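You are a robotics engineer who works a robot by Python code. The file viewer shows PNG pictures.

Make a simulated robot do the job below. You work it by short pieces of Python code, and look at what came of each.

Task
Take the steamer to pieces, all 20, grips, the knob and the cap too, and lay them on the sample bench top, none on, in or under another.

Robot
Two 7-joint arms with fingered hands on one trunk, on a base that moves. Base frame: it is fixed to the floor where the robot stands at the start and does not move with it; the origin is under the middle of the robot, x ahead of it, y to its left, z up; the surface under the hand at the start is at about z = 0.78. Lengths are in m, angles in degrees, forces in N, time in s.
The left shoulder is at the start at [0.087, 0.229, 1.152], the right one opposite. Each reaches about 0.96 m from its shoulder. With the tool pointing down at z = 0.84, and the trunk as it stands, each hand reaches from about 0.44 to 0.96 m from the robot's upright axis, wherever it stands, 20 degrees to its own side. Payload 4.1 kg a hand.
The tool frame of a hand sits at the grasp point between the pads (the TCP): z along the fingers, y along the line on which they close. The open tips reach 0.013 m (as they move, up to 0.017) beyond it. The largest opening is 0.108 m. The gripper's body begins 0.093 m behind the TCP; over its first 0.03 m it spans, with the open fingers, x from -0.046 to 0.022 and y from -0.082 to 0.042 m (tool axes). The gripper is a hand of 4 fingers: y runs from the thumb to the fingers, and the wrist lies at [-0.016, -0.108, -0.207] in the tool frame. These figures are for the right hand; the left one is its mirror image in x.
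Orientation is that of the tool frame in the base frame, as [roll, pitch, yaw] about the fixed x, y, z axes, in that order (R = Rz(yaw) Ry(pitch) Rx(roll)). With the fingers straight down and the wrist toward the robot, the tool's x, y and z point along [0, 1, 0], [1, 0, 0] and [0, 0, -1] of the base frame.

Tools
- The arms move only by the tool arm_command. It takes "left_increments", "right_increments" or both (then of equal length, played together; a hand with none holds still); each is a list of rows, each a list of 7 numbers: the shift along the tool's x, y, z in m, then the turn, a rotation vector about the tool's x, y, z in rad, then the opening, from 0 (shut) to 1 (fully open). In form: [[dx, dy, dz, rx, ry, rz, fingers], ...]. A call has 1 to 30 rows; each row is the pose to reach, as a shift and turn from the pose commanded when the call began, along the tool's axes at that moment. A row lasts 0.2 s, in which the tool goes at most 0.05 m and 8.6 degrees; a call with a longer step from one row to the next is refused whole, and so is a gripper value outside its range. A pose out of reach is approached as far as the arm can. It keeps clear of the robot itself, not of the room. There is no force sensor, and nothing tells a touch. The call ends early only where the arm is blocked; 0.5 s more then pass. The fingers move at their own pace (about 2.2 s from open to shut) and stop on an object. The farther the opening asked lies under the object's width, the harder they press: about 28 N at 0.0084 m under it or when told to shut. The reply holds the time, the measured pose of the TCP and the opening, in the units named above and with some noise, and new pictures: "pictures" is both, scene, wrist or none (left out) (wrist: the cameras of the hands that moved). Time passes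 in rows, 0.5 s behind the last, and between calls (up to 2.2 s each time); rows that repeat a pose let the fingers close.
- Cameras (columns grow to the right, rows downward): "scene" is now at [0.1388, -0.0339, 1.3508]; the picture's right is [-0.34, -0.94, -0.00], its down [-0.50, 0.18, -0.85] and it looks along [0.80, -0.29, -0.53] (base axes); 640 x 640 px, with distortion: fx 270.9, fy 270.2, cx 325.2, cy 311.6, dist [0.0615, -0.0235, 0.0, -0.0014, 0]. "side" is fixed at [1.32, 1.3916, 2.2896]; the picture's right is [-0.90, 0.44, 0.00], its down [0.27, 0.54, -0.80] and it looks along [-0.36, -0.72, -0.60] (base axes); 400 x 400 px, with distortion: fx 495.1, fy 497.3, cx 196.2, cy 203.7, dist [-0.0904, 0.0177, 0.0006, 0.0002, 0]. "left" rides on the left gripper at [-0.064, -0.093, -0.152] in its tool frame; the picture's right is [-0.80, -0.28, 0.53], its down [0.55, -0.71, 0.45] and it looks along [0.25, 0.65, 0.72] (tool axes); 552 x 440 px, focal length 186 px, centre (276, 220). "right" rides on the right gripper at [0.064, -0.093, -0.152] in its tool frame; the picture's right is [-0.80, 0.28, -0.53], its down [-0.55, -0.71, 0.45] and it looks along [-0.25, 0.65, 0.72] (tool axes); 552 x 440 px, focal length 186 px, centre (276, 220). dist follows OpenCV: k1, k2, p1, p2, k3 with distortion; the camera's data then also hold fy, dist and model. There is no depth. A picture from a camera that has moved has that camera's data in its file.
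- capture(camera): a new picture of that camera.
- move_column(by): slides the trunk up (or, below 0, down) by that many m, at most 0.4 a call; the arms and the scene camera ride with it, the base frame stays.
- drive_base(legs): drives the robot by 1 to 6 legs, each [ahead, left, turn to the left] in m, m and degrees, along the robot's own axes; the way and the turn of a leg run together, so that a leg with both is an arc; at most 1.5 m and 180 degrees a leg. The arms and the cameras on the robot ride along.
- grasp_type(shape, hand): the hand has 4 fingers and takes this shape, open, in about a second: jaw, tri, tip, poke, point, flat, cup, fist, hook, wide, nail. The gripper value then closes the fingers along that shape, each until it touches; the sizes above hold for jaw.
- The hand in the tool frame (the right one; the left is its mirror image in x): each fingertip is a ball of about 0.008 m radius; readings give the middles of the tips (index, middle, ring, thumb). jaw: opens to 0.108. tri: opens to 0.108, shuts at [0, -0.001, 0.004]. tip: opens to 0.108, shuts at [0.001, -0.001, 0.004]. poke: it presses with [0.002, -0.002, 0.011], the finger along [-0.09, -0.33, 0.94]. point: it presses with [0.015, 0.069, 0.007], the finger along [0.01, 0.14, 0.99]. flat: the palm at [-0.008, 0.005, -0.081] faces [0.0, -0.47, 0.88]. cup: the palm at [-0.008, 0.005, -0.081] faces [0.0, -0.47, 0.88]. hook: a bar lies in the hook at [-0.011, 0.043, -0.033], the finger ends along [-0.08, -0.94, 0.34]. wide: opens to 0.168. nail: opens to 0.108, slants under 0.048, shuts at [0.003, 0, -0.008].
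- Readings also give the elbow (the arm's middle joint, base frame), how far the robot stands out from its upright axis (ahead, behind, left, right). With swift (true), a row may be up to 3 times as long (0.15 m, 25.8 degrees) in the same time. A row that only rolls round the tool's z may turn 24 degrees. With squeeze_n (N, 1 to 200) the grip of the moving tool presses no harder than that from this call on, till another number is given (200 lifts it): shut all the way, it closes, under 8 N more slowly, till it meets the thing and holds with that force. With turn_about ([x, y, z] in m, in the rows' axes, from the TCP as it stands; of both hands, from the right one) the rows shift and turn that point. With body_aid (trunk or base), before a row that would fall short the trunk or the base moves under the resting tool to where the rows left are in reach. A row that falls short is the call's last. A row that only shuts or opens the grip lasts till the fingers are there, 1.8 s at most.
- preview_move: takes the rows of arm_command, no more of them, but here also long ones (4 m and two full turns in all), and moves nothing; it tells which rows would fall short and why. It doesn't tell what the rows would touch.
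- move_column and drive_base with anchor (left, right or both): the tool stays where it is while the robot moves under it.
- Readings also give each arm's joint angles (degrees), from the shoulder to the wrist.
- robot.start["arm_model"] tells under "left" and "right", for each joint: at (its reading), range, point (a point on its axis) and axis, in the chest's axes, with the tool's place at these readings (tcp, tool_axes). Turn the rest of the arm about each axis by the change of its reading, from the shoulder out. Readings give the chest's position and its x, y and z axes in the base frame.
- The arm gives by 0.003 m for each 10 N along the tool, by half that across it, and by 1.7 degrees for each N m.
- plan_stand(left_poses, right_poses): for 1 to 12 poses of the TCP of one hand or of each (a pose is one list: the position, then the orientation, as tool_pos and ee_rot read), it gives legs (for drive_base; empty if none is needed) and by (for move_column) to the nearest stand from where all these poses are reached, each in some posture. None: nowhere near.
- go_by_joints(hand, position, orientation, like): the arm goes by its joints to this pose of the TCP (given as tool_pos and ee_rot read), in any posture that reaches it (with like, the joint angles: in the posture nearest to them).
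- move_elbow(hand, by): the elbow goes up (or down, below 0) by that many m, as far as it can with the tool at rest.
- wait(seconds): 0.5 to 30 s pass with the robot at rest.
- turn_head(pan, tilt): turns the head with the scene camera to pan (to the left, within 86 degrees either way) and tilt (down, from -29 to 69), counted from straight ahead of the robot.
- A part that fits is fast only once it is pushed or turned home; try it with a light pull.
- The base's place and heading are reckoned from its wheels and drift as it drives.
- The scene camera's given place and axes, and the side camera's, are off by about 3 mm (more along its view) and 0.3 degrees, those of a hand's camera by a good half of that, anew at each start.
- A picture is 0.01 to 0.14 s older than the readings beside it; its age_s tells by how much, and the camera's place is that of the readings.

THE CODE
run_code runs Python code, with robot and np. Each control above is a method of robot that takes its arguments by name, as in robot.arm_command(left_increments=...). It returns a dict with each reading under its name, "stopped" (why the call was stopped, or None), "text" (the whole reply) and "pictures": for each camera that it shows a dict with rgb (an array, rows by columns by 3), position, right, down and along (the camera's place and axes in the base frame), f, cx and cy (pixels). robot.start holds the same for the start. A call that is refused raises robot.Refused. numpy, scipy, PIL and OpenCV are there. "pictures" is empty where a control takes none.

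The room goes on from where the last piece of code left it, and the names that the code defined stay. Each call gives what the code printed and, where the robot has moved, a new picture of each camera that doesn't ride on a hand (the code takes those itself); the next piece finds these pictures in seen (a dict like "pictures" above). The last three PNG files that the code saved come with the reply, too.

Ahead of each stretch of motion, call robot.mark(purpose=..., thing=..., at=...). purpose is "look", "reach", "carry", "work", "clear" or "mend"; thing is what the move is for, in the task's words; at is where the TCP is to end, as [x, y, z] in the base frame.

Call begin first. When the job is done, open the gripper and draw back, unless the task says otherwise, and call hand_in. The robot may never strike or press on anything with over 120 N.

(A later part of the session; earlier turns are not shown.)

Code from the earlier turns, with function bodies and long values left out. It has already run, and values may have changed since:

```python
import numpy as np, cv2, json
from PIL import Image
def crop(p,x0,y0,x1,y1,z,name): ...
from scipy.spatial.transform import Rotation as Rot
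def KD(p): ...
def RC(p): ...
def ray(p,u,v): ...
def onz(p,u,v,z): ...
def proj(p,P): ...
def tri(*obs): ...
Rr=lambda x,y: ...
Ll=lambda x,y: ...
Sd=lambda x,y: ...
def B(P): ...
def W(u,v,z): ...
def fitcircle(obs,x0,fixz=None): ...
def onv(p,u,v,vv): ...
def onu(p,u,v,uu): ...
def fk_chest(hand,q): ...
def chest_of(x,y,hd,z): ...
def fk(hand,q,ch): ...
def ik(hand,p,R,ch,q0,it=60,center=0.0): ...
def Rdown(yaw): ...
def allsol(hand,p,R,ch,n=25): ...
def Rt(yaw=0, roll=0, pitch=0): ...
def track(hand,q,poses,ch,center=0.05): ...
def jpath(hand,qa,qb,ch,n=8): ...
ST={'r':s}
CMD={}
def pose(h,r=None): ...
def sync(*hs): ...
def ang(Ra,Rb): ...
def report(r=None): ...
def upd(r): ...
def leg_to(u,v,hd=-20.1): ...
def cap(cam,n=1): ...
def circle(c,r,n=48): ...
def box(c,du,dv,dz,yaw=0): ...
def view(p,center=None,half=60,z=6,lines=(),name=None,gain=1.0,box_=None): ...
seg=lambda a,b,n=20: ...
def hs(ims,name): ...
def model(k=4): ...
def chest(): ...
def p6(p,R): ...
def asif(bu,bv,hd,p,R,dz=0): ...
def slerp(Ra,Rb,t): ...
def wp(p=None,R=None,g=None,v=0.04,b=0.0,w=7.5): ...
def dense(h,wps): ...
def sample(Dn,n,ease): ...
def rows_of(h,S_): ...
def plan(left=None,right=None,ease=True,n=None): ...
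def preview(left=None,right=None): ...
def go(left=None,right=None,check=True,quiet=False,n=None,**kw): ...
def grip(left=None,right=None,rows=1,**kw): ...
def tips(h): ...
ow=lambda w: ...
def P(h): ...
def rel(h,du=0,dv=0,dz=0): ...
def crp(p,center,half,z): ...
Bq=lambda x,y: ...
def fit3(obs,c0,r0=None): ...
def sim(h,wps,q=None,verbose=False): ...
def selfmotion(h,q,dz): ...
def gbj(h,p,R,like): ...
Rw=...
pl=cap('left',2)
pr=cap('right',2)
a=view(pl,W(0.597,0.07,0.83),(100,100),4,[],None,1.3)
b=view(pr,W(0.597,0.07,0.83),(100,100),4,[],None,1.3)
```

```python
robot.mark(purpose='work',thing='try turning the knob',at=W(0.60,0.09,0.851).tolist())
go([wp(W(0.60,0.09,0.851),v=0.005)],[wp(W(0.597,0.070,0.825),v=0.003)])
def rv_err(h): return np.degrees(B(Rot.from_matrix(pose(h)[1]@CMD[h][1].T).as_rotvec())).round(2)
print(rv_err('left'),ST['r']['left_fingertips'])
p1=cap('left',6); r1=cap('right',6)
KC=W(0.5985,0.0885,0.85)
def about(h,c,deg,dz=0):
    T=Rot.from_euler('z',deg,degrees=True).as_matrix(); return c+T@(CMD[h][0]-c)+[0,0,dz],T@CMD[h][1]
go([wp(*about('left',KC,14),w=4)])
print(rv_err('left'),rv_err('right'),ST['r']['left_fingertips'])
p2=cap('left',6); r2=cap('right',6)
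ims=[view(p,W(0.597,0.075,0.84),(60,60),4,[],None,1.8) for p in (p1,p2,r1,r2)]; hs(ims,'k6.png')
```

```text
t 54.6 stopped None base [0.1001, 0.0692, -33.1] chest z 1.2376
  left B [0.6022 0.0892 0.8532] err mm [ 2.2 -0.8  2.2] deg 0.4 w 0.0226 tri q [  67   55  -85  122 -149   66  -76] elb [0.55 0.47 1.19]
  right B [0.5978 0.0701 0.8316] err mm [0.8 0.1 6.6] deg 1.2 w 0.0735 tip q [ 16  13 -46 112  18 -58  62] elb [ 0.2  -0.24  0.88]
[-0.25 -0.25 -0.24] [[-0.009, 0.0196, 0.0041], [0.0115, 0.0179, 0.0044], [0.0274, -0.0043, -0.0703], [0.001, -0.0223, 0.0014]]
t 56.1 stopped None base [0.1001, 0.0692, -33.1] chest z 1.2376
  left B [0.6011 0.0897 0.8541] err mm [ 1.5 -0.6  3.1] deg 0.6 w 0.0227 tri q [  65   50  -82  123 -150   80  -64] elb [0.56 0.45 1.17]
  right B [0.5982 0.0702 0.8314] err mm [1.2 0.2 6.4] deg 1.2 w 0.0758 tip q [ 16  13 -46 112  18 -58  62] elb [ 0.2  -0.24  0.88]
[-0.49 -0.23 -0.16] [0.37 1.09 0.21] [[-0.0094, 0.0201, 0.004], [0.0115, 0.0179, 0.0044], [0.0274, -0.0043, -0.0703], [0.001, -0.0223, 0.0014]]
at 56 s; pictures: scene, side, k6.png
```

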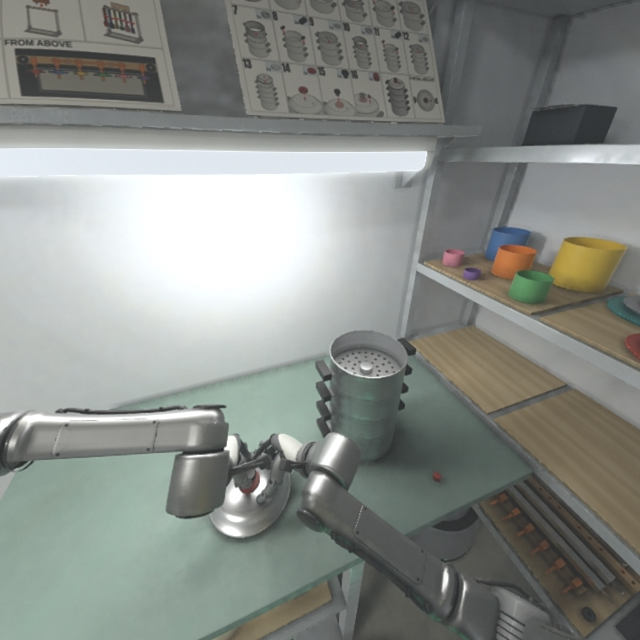

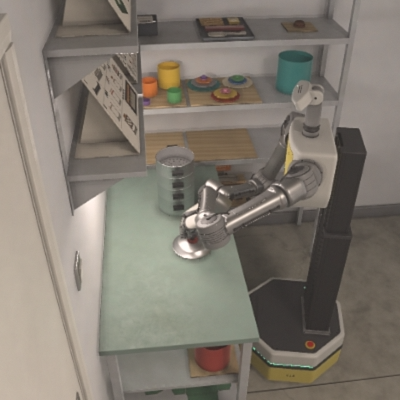

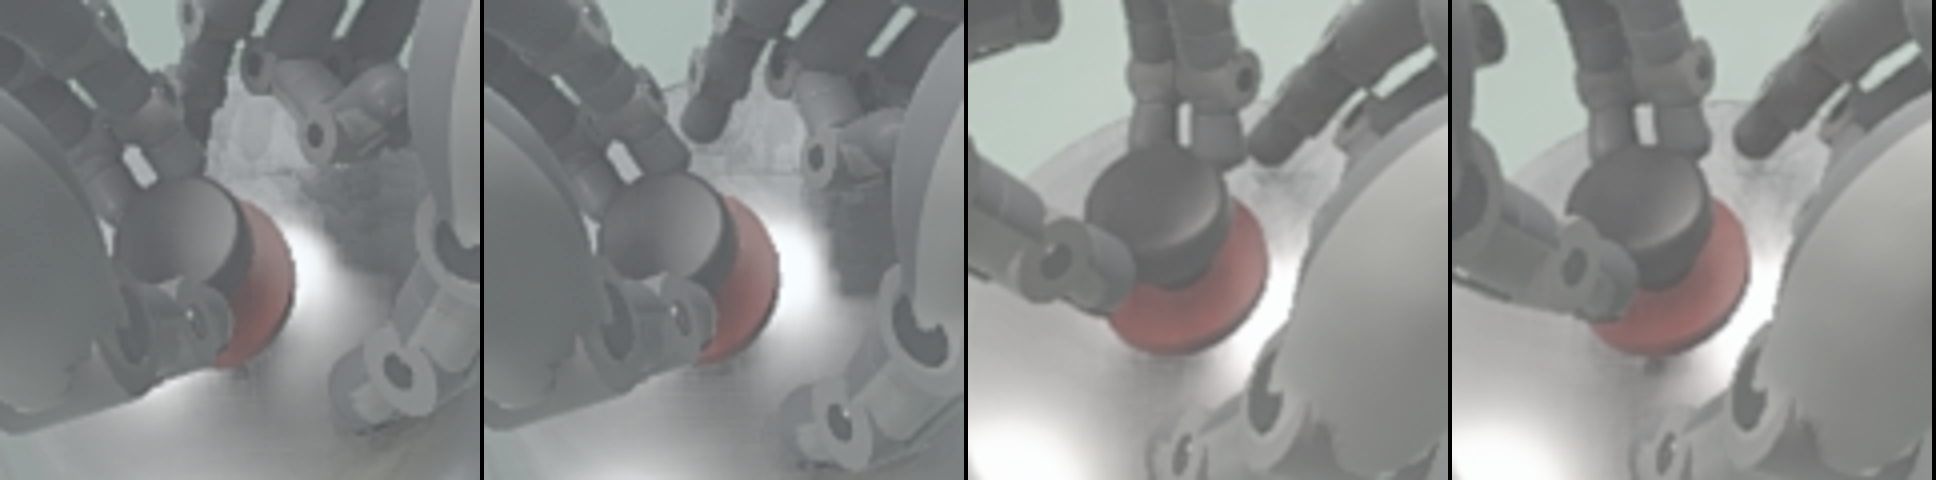

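```python
for roll in (12,0):
    q=ST['r']['left_joint angles']
    for yaw in (4,20,35,50,20,-20,-50,-75,-90,-105,-120):
        o=track('left',q,[(W(0.5985,0.0885,0.852),Rt(yaw,roll))],chest(),0)[0]; q=o[0]; print(roll,yaw,o)
preview([wp(W(0.5985,0.0885,0.852),Rt(-50,5)),wp(R=Rt(-100,5))])
```

```text
12 4 (array([  65.,   49.,  -82.,  122., -150.,   81.,  -65.]), np.float64(0.0), np.float64(0.0), array([0.56, 0.44, 1.17]))
12 20 (array([  63.,   44.,  -79.,  120., -149.,   95.,  -53.]), np.float64(0.0), np.float64(0.0), array([0.56, 0.42, 1.14]))
12 35 (array([  61.,   39.,  -76.,  116., -146.,  106.,  -43.]), np.float64(0.0), np.float64(0.0), array([0.57, 0.39, 1.12]))
12 50 (array([  64.,   35.,  -78.,  110., -140.,  112.,  -30.]), np.float64(0.0), np.float64(0.0), array([0.57, 0.36, 1.12]))
12 20 (array([  68.,   44.,  -84.,  120., -146.,   92.,  -49.]), np.float64(0.0), np.float64(0.0), array([0.57, 0.41, 1.16]))
12 -20 (array([  73.,   56.,  -93.,  120., -148.,   55.,  -80.]), np.float64(0.0), np.float64(0.0), array([0.56, 0.46, 1.22]))
12 -50 (array([  86.,   56., -112.,  110., -134.,   19., -109.]), np.float64(0.0), np.float64(0.0), array([0.57, 0.44, 1.29]))
12 -75 (array([ 104.,   40., -139.,   99., -132.,  -14., -114.]), np.float64(0.0), np.float64(0.0), array([0.58, 0.33, 1.36]))
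12 -90 (array([ 106.,   34., -144.,   94., -141.,  -26., -113.]), np.float64(0.0), np.float64(0.0), array([0.58, 0.28, 1.37]))
12 -105 (array([ 106.,   30., -144.,   90., -151.,  -35., -112.]), np.float64(0.0), np.float64(0.0), array([0.58, 0.26, 1.36]))
12 -120 (array([ 106.,   26., -144.,   85., -160.,  -44., -114.]), np.float64(0.0), np.float64(0.0), array([0.58, 0.23, 1.35]))
0 4 (array([  69.,   43.,  -84.,  117., -143.,   90.,  -70.]), np.float64(0.0), np.float64(0.0), array([0.58, 0.4 , 1.17]))
0 20 (array([  68.,   39.,  -81.,  113., -140.,  101.,  -59.]), np.float64(0.0), np.float64(0.0), array([0.58, 0.38, 1.15]))
0 35 (array([  66.,   35.,  -78.,  108., -137.,  109.,  -50.]), np.float64(0.0), np.float64(0.0), array([0.58, 0.36, 1.14]))
0 50 (array([  68.,   32.,  -80.,  102., -129.,  112.,  -36.]), np.float64(0.0), np.float64(0.0), array([0.58, 0.33, 1.14]))
0 20 (array([  72.,   39.,  -86.,  113., -137.,   98.,  -55.]), np.float64(0.0), np.float64(0.0), array([0.59, 0.36, 1.18]))
0 -20 (array([  76.,   49.,  -94.,  120., -145.,   68.,  -84.]), np.float64(0.0), np.float64(0.0), array([0.58, 0.42, 1.22]))
0 -50 (array([  82.,   54., -103.,  116., -142.,   39., -109.]), np.float64(0.0), np.float64(0.0), array([0.57, 0.44, 1.27]))
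0 -75 (array([  96.,   49., -125.,  107., -131.,    8., -130.]), np.float64(0.0), np.float64(0.0), array([0.58, 0.39, 1.33]))
0 -90 (array([ 105.,   40., -138.,  102., -133.,  -10., -131.]), np.float64(0.0), np.float64(0.0), array([0.58, 0.32, 1.37]))
0 -105 (array([ 107.,   34., -143.,   98., -141.,  -23., -131.]), np.float64(0.0), np.float64(0.0), array([0.58, 0.28, 1.37]))
0 -120 (array([ 108.,   30., -144.,   94., -151.,  -32., -130.]), np.float64(0.0), np.float64(0.0), array([0.58, 0.26, 1.37]))
preview 15 rows: every row is in reach
at 56 s; pictures: scene, side
```

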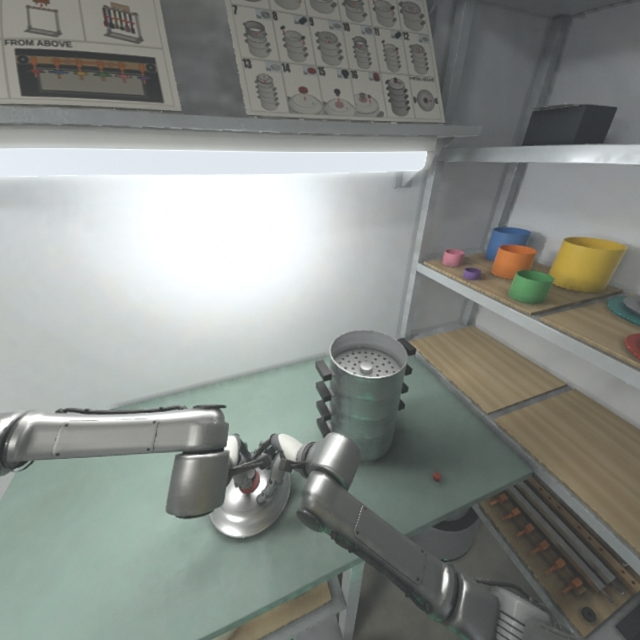

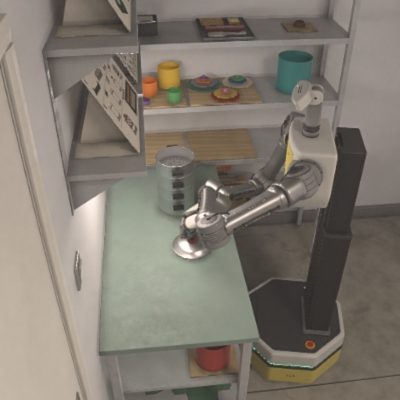

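```python
robot.mark(purpose='work',thing='unscrew the knob while the right hand holds the lid',at=W(0.5985,0.0885,0.853).tolist())
go(right=[wp(rel('right',dz=0.014),v=0.01,b=0.004),wp(W(0.597,0.036,0.838),Rt(-3,-42),ow(0.038),b=0.004),wp(W(0.597,0.036,0.824),v=0.008)])
go([wp(*about('left',KC,26,0.002),w=7)])
print(rv_err('left'),ST['r']['left_fingertips'])
p1=cap('left',4); r1=cap('right',6)
a=view(p1,W(0.597,0.085,0.84),(50,50),8,[],'k7.png',1.6); b=view(r1,W(0.597,0.085,0.84),(50,50),8,[],'k7.png',1.6); hs([a,b],'k7.png')
```

```text
t 58.2 stopped None base [0.1, 0.0692, -33.1] chest z 1.2377
  left B [0.6001 0.0888 0.8517] err mm [ 0.5 -1.5  0.7] deg 0.3 w 0.0226 tri q [  65   50  -82  123 -150   80  -64] elb [0.56 0.45 1.17]
  right B [0.5985 0.0351 0.8283] err mm [ 1.5 -0.9  4.3] deg 0.5 w 0.0342 tip q [ 15  17 -44 113  21 -56  60] elb [ 0.19 -0.26  0.88]
t 59.7 stopped None base [0.1, 0.0692, -33.1] chest z 1.2342
  left B [0.5979 0.0903 0.8515] err mm [-0.8 -0.3 -1.5] deg 0.6 w 0.0227 tri q [  65   42  -80  119 -146  101  -43] elb [0.57 0.4  1.14]
  right B [0.5976 0.0343 0.8296] err mm [ 0.6 -1.7  5.6] deg 0.5 w 0.0403 tip q [ 15  17 -44 114  21 -57  60] elb [ 0.19 -0.27  0.88]
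[-0.48 -0.16 -0.22] [[-0.0107, 0.0183, 0.0041], [0.0097, 0.0185, 0.004], [0.0274, -0.0043, -0.0703], [0.0013, -0.0225, 0.0017]]
k7.png origin 238 213 zoom 8
k7.png origin 175 198 zoom 8
at 60 s; pictures: scene, side, k7.png
```

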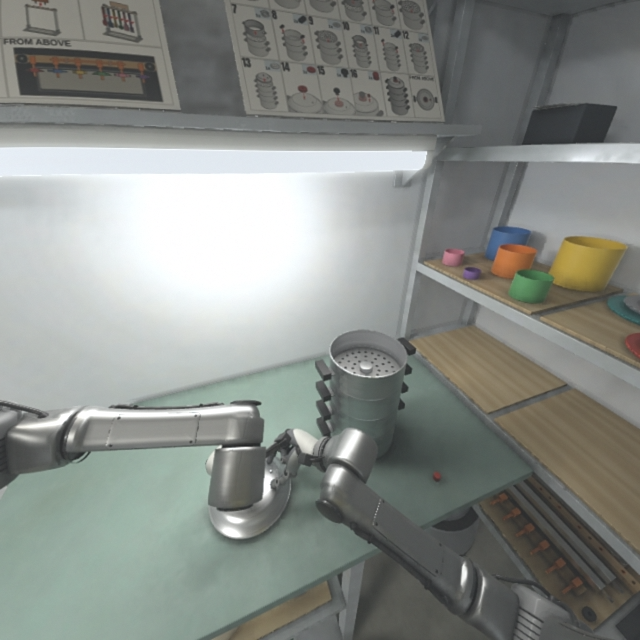

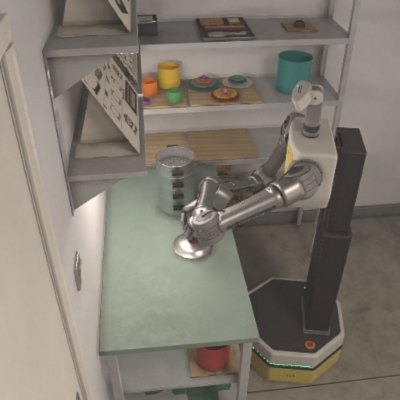

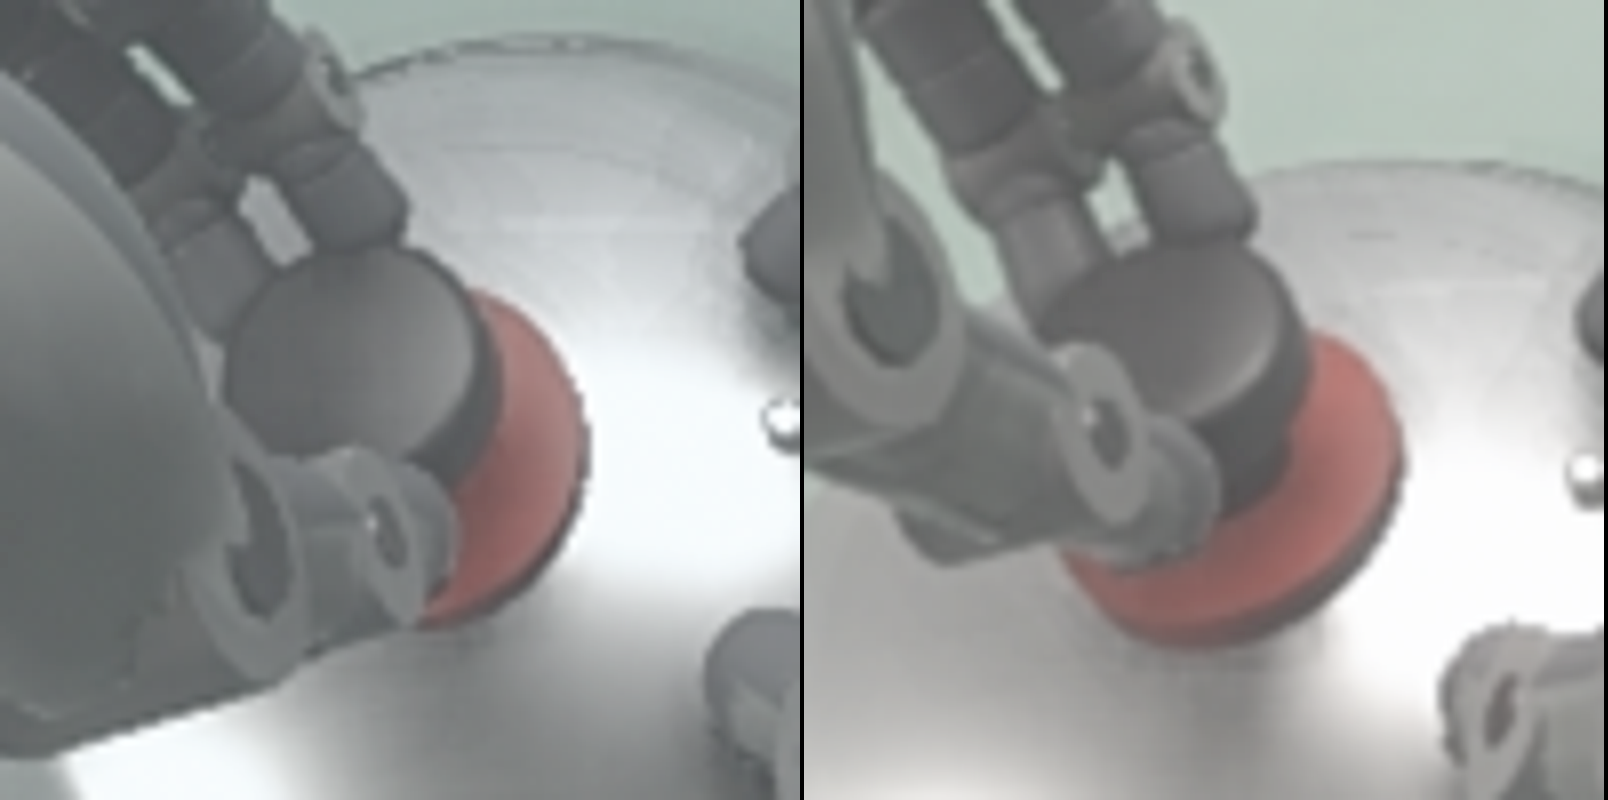

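```python
KC=W(0.598,0.089,0.852)
def arc(y0,y1,z0,z1,roll=8,g=None,w=16):
    n=max(2,int(abs(y1-y0)/30)+1)
    return [wp(KC+[0,0,z0+(z1-z0)*t],Rt(y0+(y1-y0)*t,roll),g,w=8) for t in np.linspace(0,1,n+1)[1:]]
grip(left=ow(0.056))
go(arc(30,-105,0.001,0.001))
ra=cap('right',6)
grip(left=0)
go(arc(-105,30,0.001,0.002))
print(rv_err('left'),ST['r']['left_fingertips'])
p2=cap('left',4); r2=cap('right',6)
hs([view(p,W(0.597,0.085,0.84),(45,45),7,[],None,1.6) for p in (r1,r2,ra)],'k8.png')
```

```text
t 62.4 stopped None base [0.1, 0.0692, -33.1] chest z 1.2357
  left B [0.5972 0.0908 0.8539] err mm [-1.5  0.1  0.9] deg 0.4 w 0.0557 tri q [  65   42  -80  119 -145  101  -44] elb [0.57 0.4  1.14]
  right B [0.5972 0.0353 0.8307] err mm [ 0.2 -0.7  6.7] deg 0.7 w 0.0389 tip q [ 15  17 -44 114  22 -57  60] elb [ 0.19 -0.27  0.88]
t 66.5 stopped None base [0.1001, 0.0692, -33.1] chest z 1.2357
  left B [0.5988 0.0884 0.8524] err mm [ 0.8 -0.6 -0.6] deg 0.3 w 0.0557 tri q [ 108   31 -144   93 -147  -32 -118] elb [0.58 0.26 1.37]
  right B [0.5961 0.0337 0.8295] err mm [-0.9 -2.3  5.5] deg 0.8 w 0.041 tip q [ 16  18 -44 114  22 -57  61] elb [ 0.2  -0.27  0.88]
t 68.6 stopped None base [0.1, 0.0692, -33.1] chest z 1.2357
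  left B [0.5985 0.0877 0.8526] err mm [ 0.5 -1.3 -0.4] deg 0.4 w 0.0264 tri q [ 108   31 -144   93 -147  -32 -118] elb [0.58 0.26 1.37]
  right B [0.5961 0.0333 0.83  ] err mm [-0.9 -2.7  6. ] deg 0.8 w 0.0383 tip q [ 16  18 -44 114  22 -57  61] elb [ 0.2  -0.27  0.88]
t 72.9 stopped None base [0.1, 0.0692, -33.1] chest z 1.2368
  left B [0.5977 0.0886 0.8554] err mm [-0.3 -0.4  1.4] deg 0.2 w 0.0249 tri q [  66   40  -80  116 -142  103  -46] elb [0.57 0.38 1.15]
  right B [0.5963 0.0338 0.8298] err mm [-0.7 -2.2  5.8] deg 0.7 w 0.039 tip q [ 16  17 -44 113  22 -57  61] elb [ 0.19 -0.27  0.88]
[-0.09 -0.05  0.2 ] [[-0.0096, 0.0189, 0.004], [0.0099, 0.0209, 0.0044], [0.0276, -0.0044, -0.0714], [0.001, -0.0222, 0.0016]]
at 73 s; pictures: scene, side, k8.png
```

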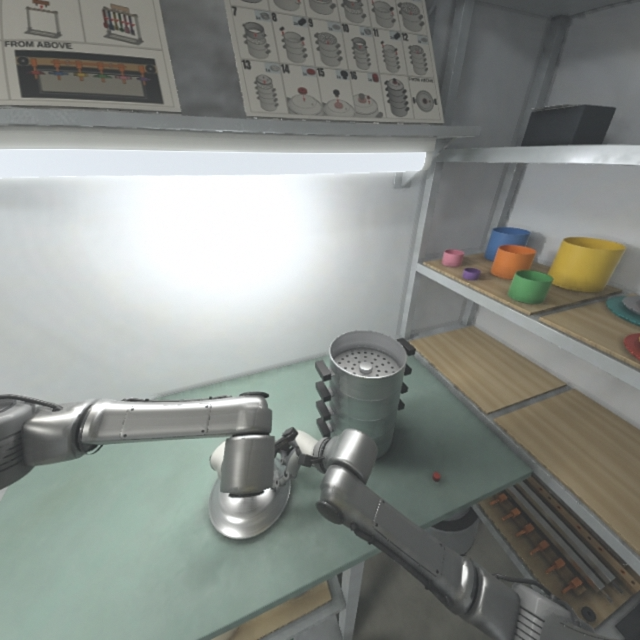

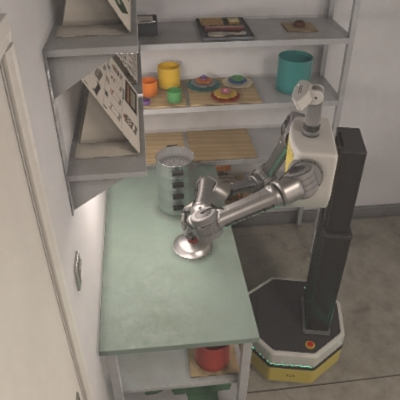

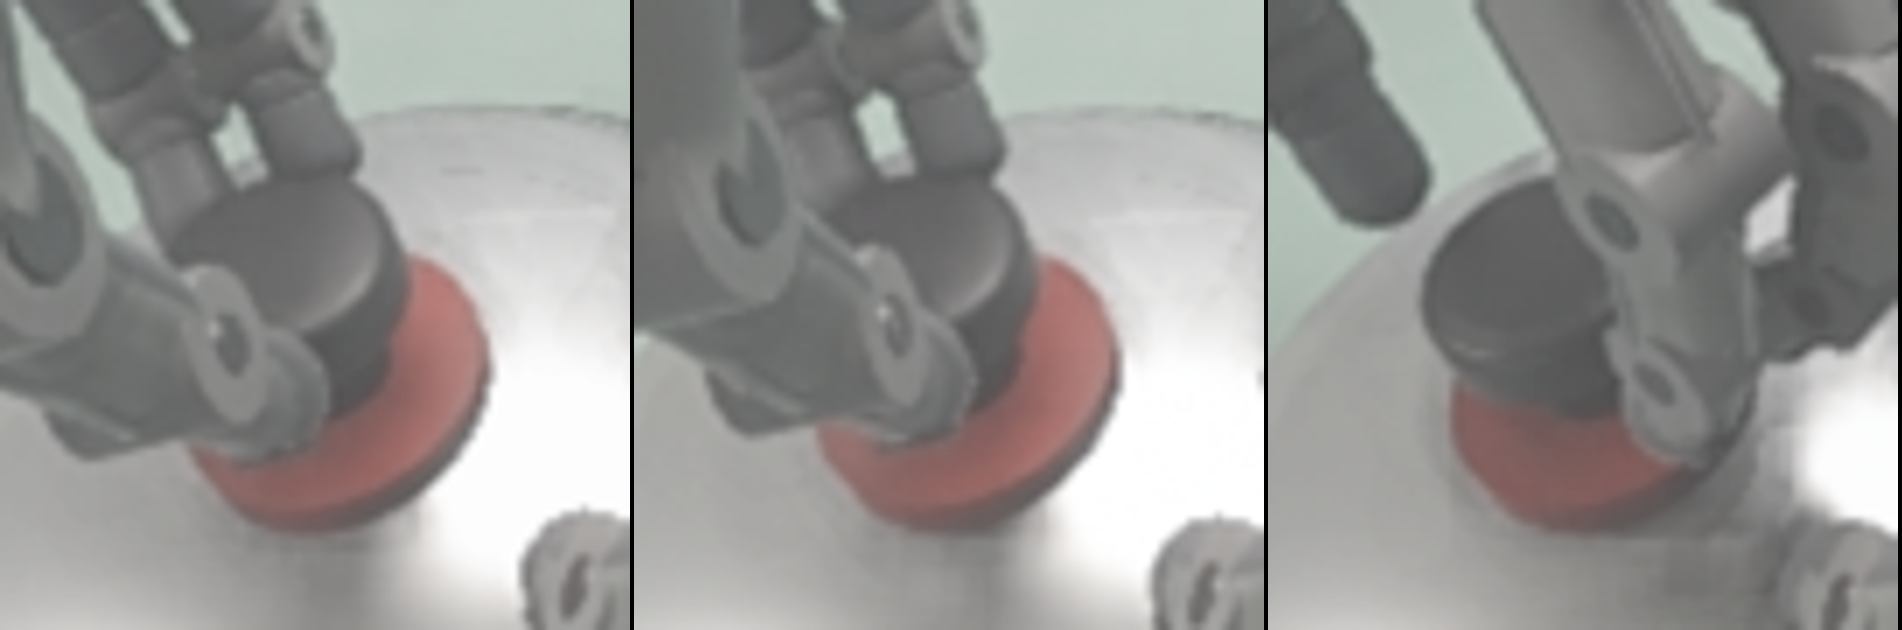

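```python
u,v=proj(r1,W(0.597,0.08,0.84))[0]; bx=(int(u-55),int(v-45),int(u+65),int(v+50))
a=view(r1,box_=bx,z=9,gain=1.6); b=view(r2,box_=bx,z=9,gain=1.6)
an=np.dstack([a[...,1],b[...,1],b[...,1]]); Image.fromarray(an).save('k9.png')
def shift(pa,pb,x0,y0,x1,y1):
    A=pa['rgb'][...,1].astype(np.float32); Bm=pb['rgb'][...,1].astype(np.float32)
    best=None; ys,xs=np.mgrid[y0:y1,x0:x1].astype(np.float32); t=A[y0:y1,x0:x1]; t=(t-t.mean())/t.std()
    for dx in np.arange(-3,3.01,0.1):
        for dy in np.arange(-3,3.01,0.1):
            w=cv2.remap(Bm,xs+np.float32(dx),ys+np.float32(dy),cv2.INTER_CUBIC); c=((w-w.mean())/w.std()*t).mean()
            if best is None or c>best[0]: best=(c,dx,dy)
    return np.round(best,2)
u0,v0=proj(r1,W(0.597,0.085,0.84))[0]; x0,y0=int(u0-45),int(v0-45)
f=lambda X0,Y0,X1,Y1:(x0+X0//7,y0+Y0//7,x0+X1//7,y0+Y1//7)
print('knob right edge',shift(r1,r2,*f(370,185,420,250)))
print('disc right/bottom',shift(r1,r2,*f(330,400,510,545)))
print('disc top right',shift(r1,r2,*f(425,245,510,380)))
u,v=proj(r1,W(0.603,0.039,0.825))[0]; print('pin',shift(r1,r2,int(u-8),int(v-8),int(u+8),int(v+8)))
```

```text
knob right edge [ 1.   0.5 -2.2]
disc right/bottom [ 1.   0.2 -2. ]
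disc top right [ 1.   0.4 -2.2]
pin [ 0.99  0.3  -2.5 ]
at 73 s; pictures: k9.png
```

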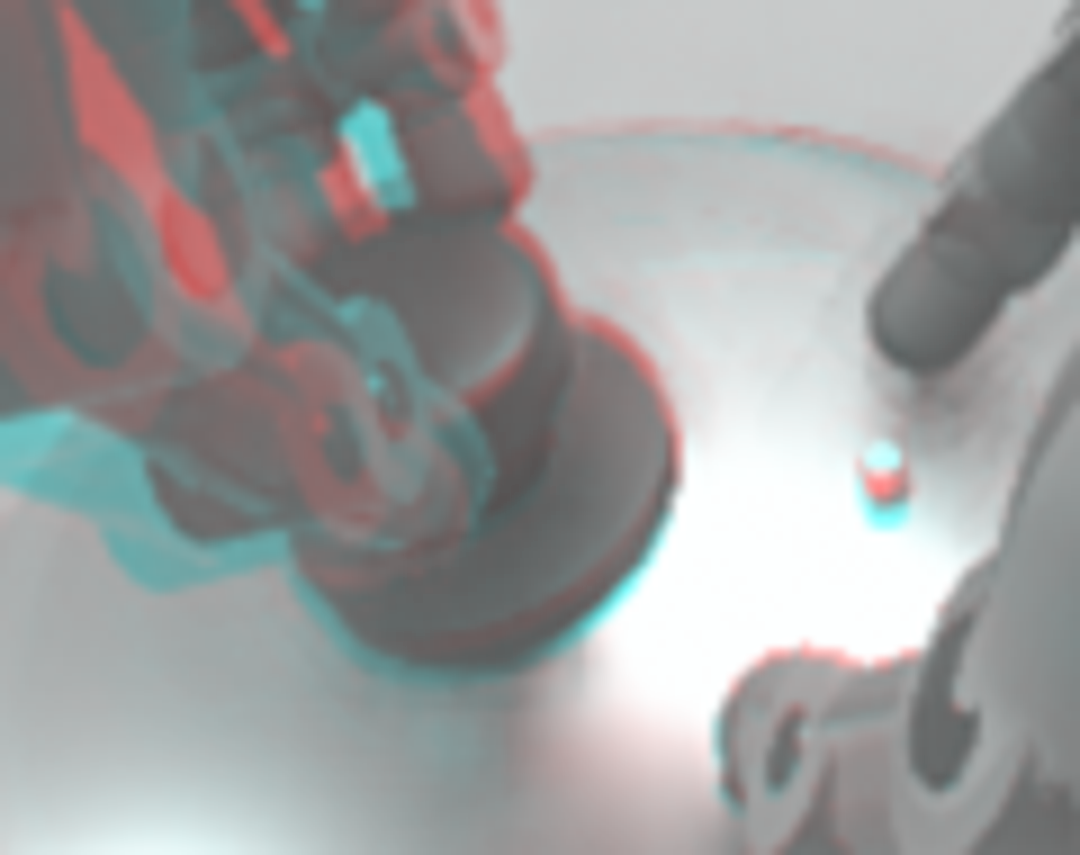

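```python
robot.mark(purpose='reach',thing='the lid, to hold it down beside the disc',at=W(0.598,0.071,0.83).tolist())
go([wp(KC+[0,0,0.0015],Rt(-12,10),w=7)],[wp(rel('right',dz=0.016),v=0.006),wp(W(0.598,0.05,0.842),Rt(-3,-42),ow(0.043),v=0.008)])
go(right=[wp(W(0.598,0.070,0.840),v=0.012)])
pl=cap('left',2); pr=cap('right',2)
print([B(t) for t in tips('right')],[B(t) for t in tips('left')])
a=view(pl,W(0.597,0.08,0.83),(70,70),6,[],None,1.3); b=view(pr,W(0.597,0.08,0.83),(70,70),6,[],None,1.3); hs([a,b],'k10.png')
```

```text
t 75.0 stopped None base [0.1, 0.0692, -33.1] chest z 1.236
  left B [0.5979 0.0884 0.8556] err mm [-0.1 -0.6  2.1] deg 0.4 w 0.0235 tri q [  72   53  -91  122 -149   66  -73] elb [0.56 0.45 1.22]
  right B [0.5983 0.0501 0.8411] err mm [ 0.3  0.1 -0.9] deg 0.3 w 0.0429 tip q [ 16  16 -44 114  19 -59  62] elb [ 0.2  -0.26  0.88]
t 75.9 stopped None base [0.1001, 0.0692, -33.1] chest z 1.236
  left B [0.598  0.0885 0.8555] err mm [ 0.  -0.5  2. ] deg 0.4 w 0.0235 tri q [  72   53  -91  122 -149   66  -73] elb [0.56 0.45 1.22]
  right B [0.5988 0.0704 0.8397] err mm [ 0.8  0.4 -0.3] deg 0.3 w 0.0429 tip q [ 16  13 -46 113  17 -59  62] elb [ 0.2  -0.24  0.88]
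[array([0.6281, 0.072 , 0.8363]), array([0.593 , 0.0294, 0.8715]), array([0.5882, 0.0102, 0.8667]), array([0.5696, 0.0727, 0.8365])] [array([0.6135, 0.073 , 0.8528]), array([0.6203, 0.093 , 0.8495]), array([0.6015, 0.1284, 0.9209]), array([0.5765, 0.0933, 0.8524])]
at 76 s; pictures: scene, side, k10.png
```

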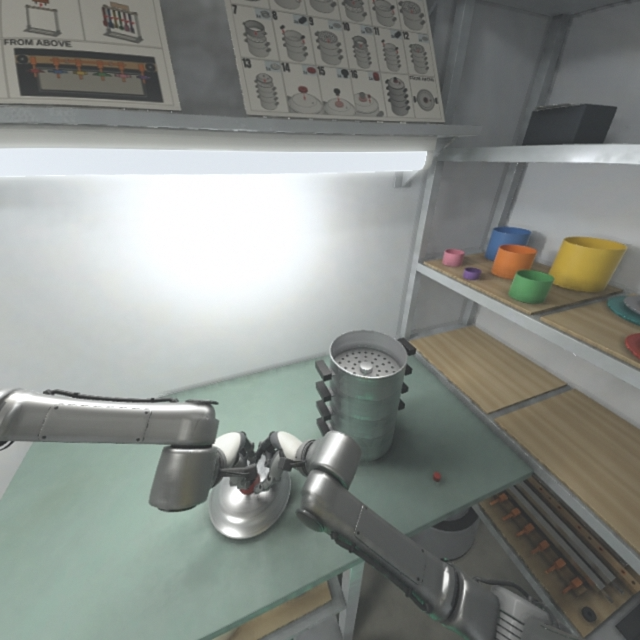

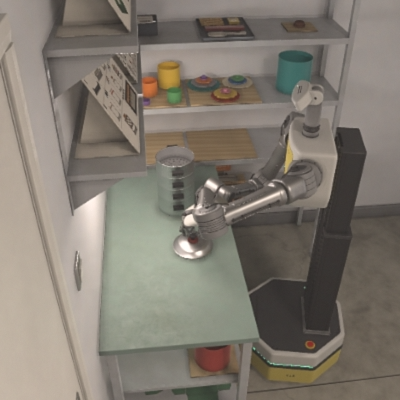

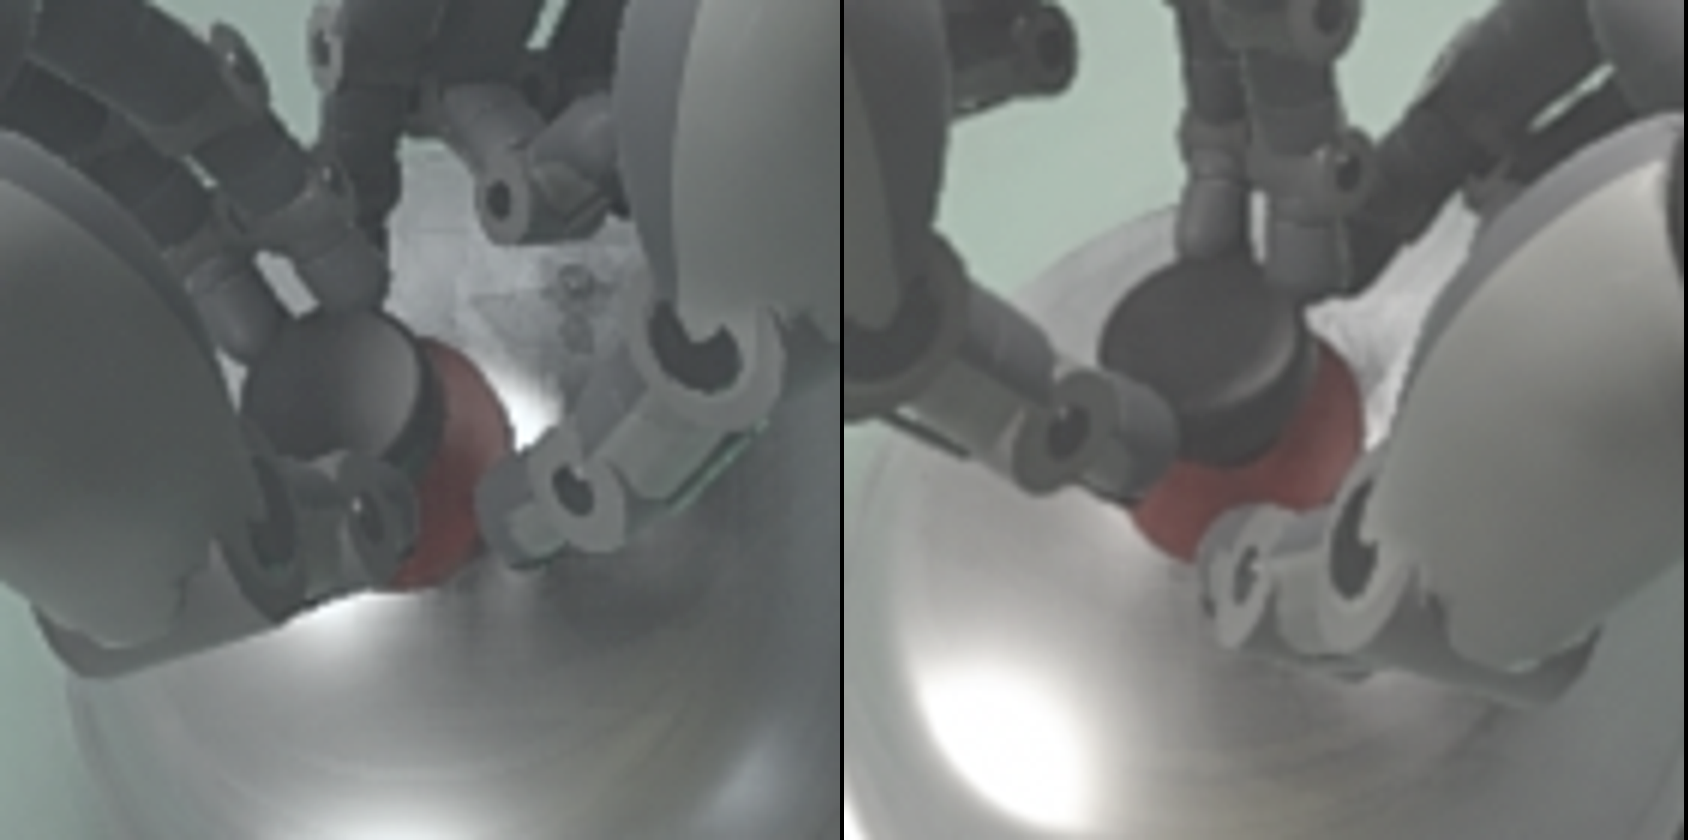

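```python
robot.mark(purpose='work',thing='hold the lid down and pull the knob off',at=W(0.598,0.089,0.875).tolist())
go(right=[wp(W(0.598,0.071,0.820),v=0.006)])
print([B(t) for t in tips('right')])
go([wp(KC+[0,0,0.013],Rt(6,10),v=0.002)])
pl=cap('left',2); pr=cap('right',2)
print([B(t) for t in tips('right')],[B(t) for t in tips('left')],rv_err('left'),rv_err('right'))
a=view(pl,W(0.597,0.08,0.83),(100,100),4,[],None,1.3); b=view(pr,W(0.597,0.08,0.83),(100,100),4,[],None,1.3); hs([a,b],'k11.png')
```

```text
t 77.4 stopped None base [0.1, 0.0692, -33.1] chest z 1.2363
  left B [0.5979 0.0887 0.8555] err mm [-0.1 -0.3  2. ] deg 0.5 w 0.0236 tri q [  72   53  -91  122 -149   66  -73] elb [0.56 0.45 1.22]
  right B [0.5972 0.0709 0.8298] err mm [-0.8 -0.1  9.8] deg 1.1 w 0.0433 tip q [ 16  13 -46 111  18 -58  62] elb [ 0.2  -0.24  0.88]
[array([0.6265, 0.0726, 0.826 ]), array([0.5919, 0.0295, 0.8612]), array([0.5872, 0.0104, 0.8562]), array([0.5682, 0.0731, 0.8267])]
t 79.4 stopped None base [0.1, 0.0693, -33.1] chest z 1.2362
  left B [0.5972 0.0871 0.8665] err mm [-0.8 -1.9  1.5] deg 0.3 w 0.0085 tri q [  71   48  -87  122 -146   83  -60] elb [0.57 0.42 1.19]
  right B [0.5971 0.071  0.83  ] err mm [-0.9  0.  10. ] deg 1.1 w 0.0424 tip q [ 16  13 -46 111  18 -58  62] elb [ 0.2  -0.24  0.88]
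[array([0.6263, 0.0727, 0.8262]), array([0.5917, 0.0297, 0.8614]), array([0.5869, 0.0106, 0.8564]), array([0.5681, 0.0733, 0.8269])] [array([0.6068, 0.08  , 0.8646]), array([0.5968, 0.098 , 0.8668]), array([0.5881, 0.1256, 0.9304]), array([0.5973, 0.084 , 0.8688])] [-0.07 -0.3  -0.05] [0.55 0.86 0.31]
at 80 s; pictures: scene, side, k11.png
```

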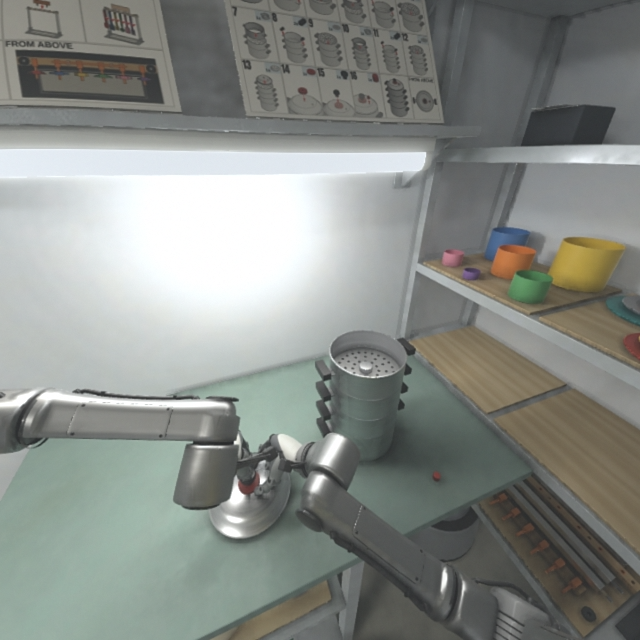

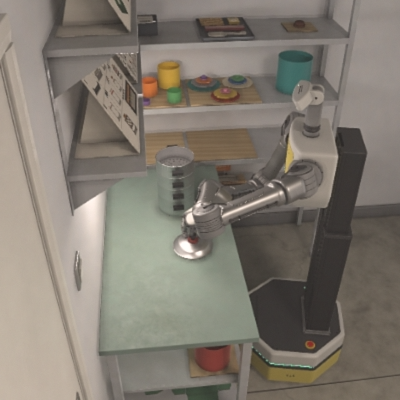

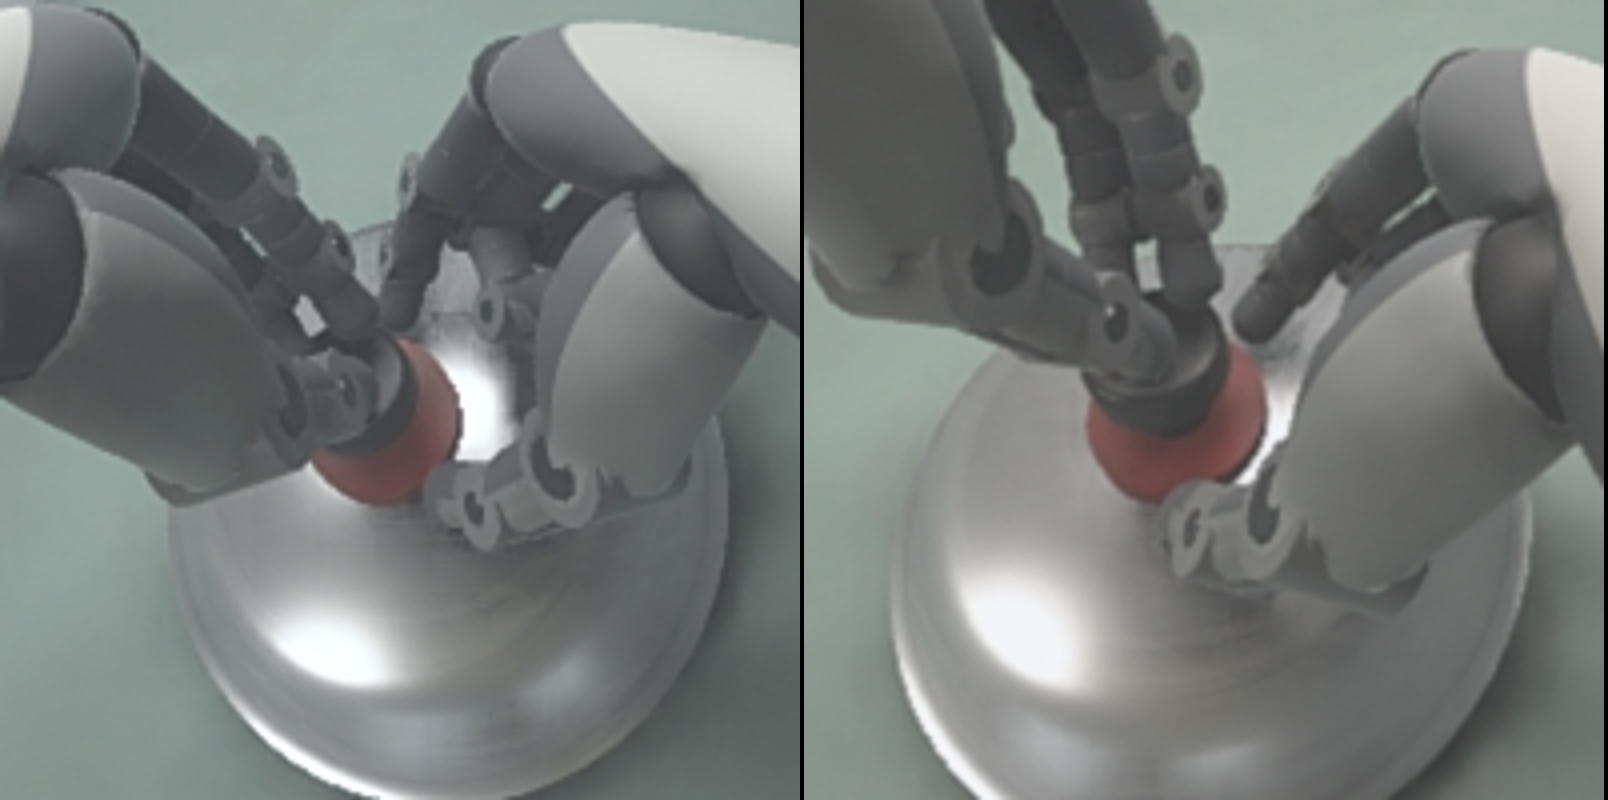

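```python
robot.mark(purpose='mend',thing='grip the knob under its head',at=W(0.598,0.089,0.836).tolist())
go([wp(rel('left',dz=0.003),Rt(10,6),ow(0.052))],[wp(rel('right',dz=0.014),v=0.007,b=0.002),wp(W(0.598,0.060,0.835),g=ow(0.034),v=0.005)],n=6)
pl=cap('left',3); pr=cap('right',3)
L=[circle(W(0.598,0.089,0.851),0.0167),circle(W(0.598,0.089,0.839),0.0167),circle(W(0.598,0.089,0.821),0.024)]
a=view(pl,W(0.597,0.085,0.84),(50,50),8,L,None,1.5); b=view(pr,W(0.597,0.085,0.84),(50,50),8,L,None,1.5); hs([a,b],'k12.png')
```

```text
t 81.6 stopped None base [0.1001, 0.0692, -33.1] chest z 1.2361
  left B [0.5982 0.0883 0.8688] err mm [ 0.2 -0.7  0.8] deg 0.6 w 0.0463 tri q [  72   46  -86  121 -142   89  -59] elb [0.58 0.4  1.2 ]
  right B [0.5986 0.0599 0.8359] err mm [ 0.6 -0.1  0.9] deg 0.3 w 0.0327 tip q [ 16  14 -45 113  18 -58  62] elb [ 0.2  -0.25  0.88]
at 82 s; pictures: scene, side, k12.png
```

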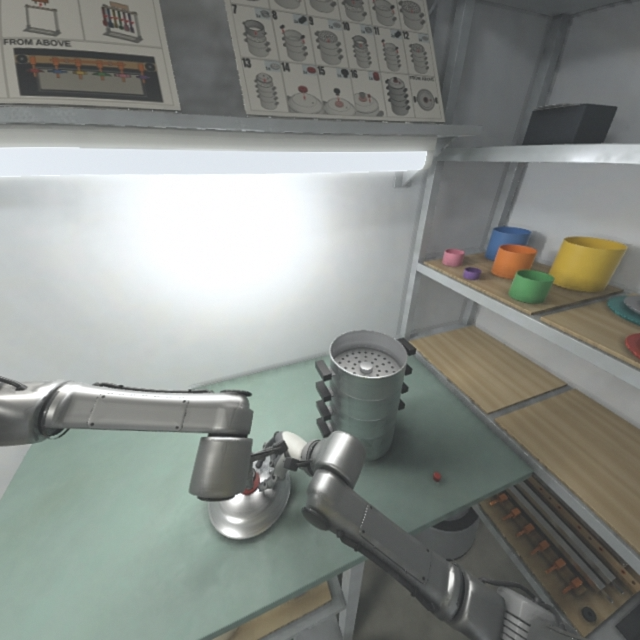

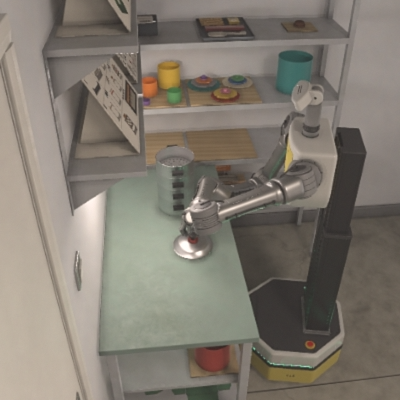

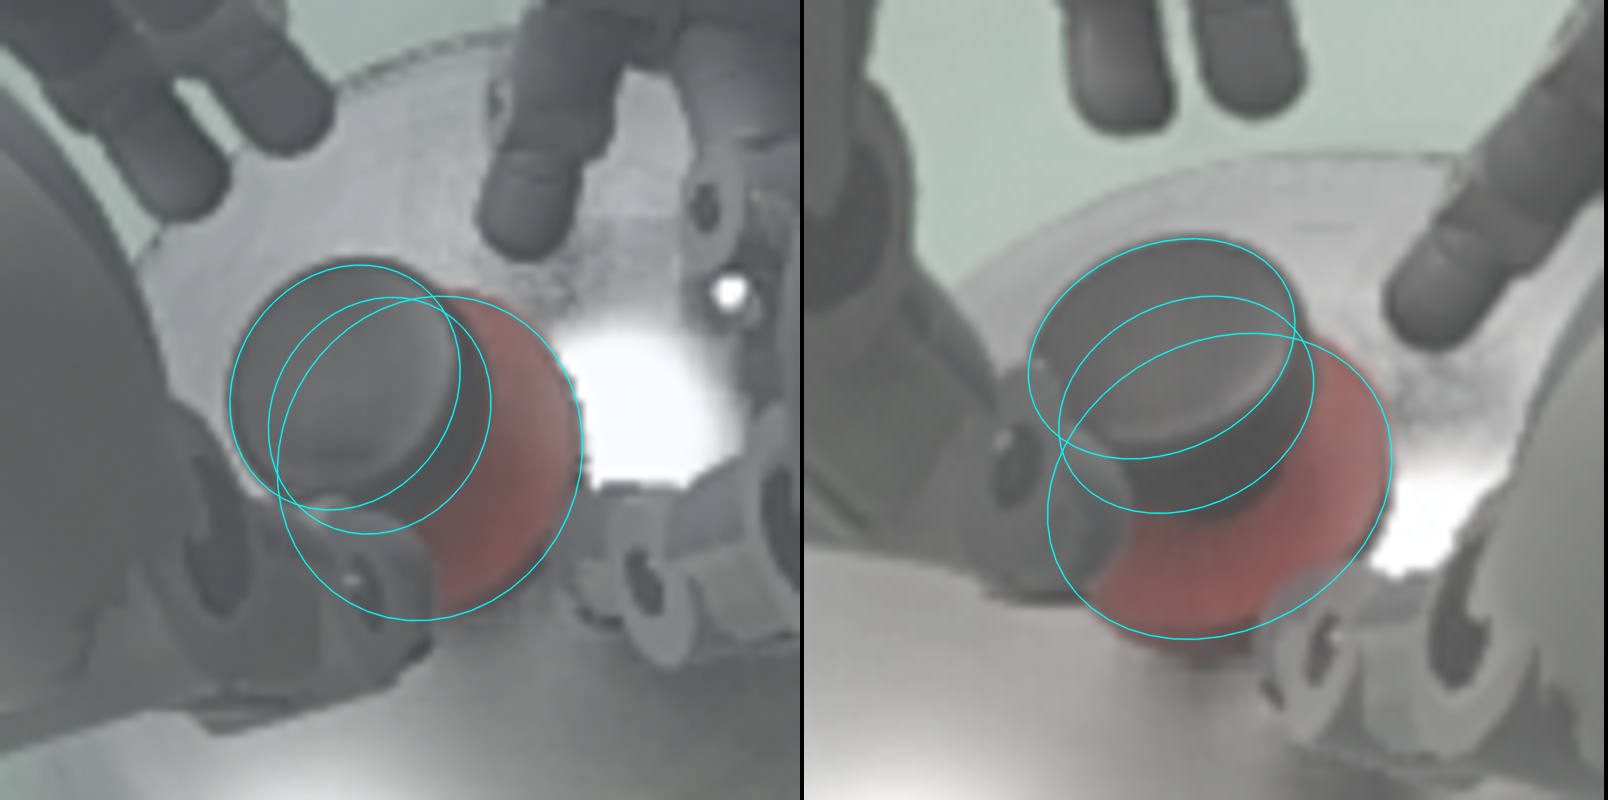

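```python
go([wp(W(0.598,0.089,0.835),v=0.01)],[wp(W(0.598,0.061,0.820),v=0.006)])
grip(left=0)
pl=cap('left',2); pr=cap('right',2)
print([B(t) for t in tips('right')],[B(t) for t in tips('left')],rv_err('left'),rv_err('right'))
a=view(pl,W(0.597,0.08,0.83),(70,70),5,[],None,1.3); b=view(pr,W(0.597,0.08,0.83),(70,70),5,[],None,1.3); hs([a,b],'k13.png')
```

```text
t 83.1 stopped None base [0.1, 0.0692, -33.1] chest z 1.2363
  left B [0.5981 0.0874 0.8346] err mm [ 0.1 -1.6 -0.4] deg 0.5 w 0.0483 tri q [  70   44  -88  118 -146   87  -58] elb [0.58 0.4  1.17]
  right B [0.5976 0.0613 0.8294] err mm [-0.4  0.3  9.4] deg 0.9 w 0.0366 tip q [ 16  14 -45 112  19 -57  61] elb [ 0.2  -0.25  0.88]
t 84.2 stopped None base [0.1001, 0.0692, -33.1] chest z 1.2362
  left B [0.5984 0.0872 0.8367] err mm [ 0.4 -1.8  1.7] deg 0.4 w 0.0251 tri q [  70   44  -88  118 -146   87  -58] elb [0.58 0.4  1.17]
  right B [0.5984 0.0609 0.8307] err mm [ 0.4 -0.1 10.7] deg 0.9 w 0.033 tip q [ 16  14 -45 112  19 -57  61] elb [ 0.2  -0.25  0.88]
[array([0.6221, 0.0622, 0.8275]), array([0.593 , 0.0194, 0.8613]), array([0.5881, 0.0003, 0.8569]), array([0.5739, 0.0634, 0.8277])] [array([0.6211, 0.0798, 0.8322]), array([0.6221, 0.0999, 0.8319]), array([0.5848, 0.1187, 0.8936]), array([0.5777, 0.0839, 0.833 ])] [-0.39 -0.07  0.1 ] [0.73 0.48 0.27]
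at 84 s; pictures: scene, side, k13.png
```

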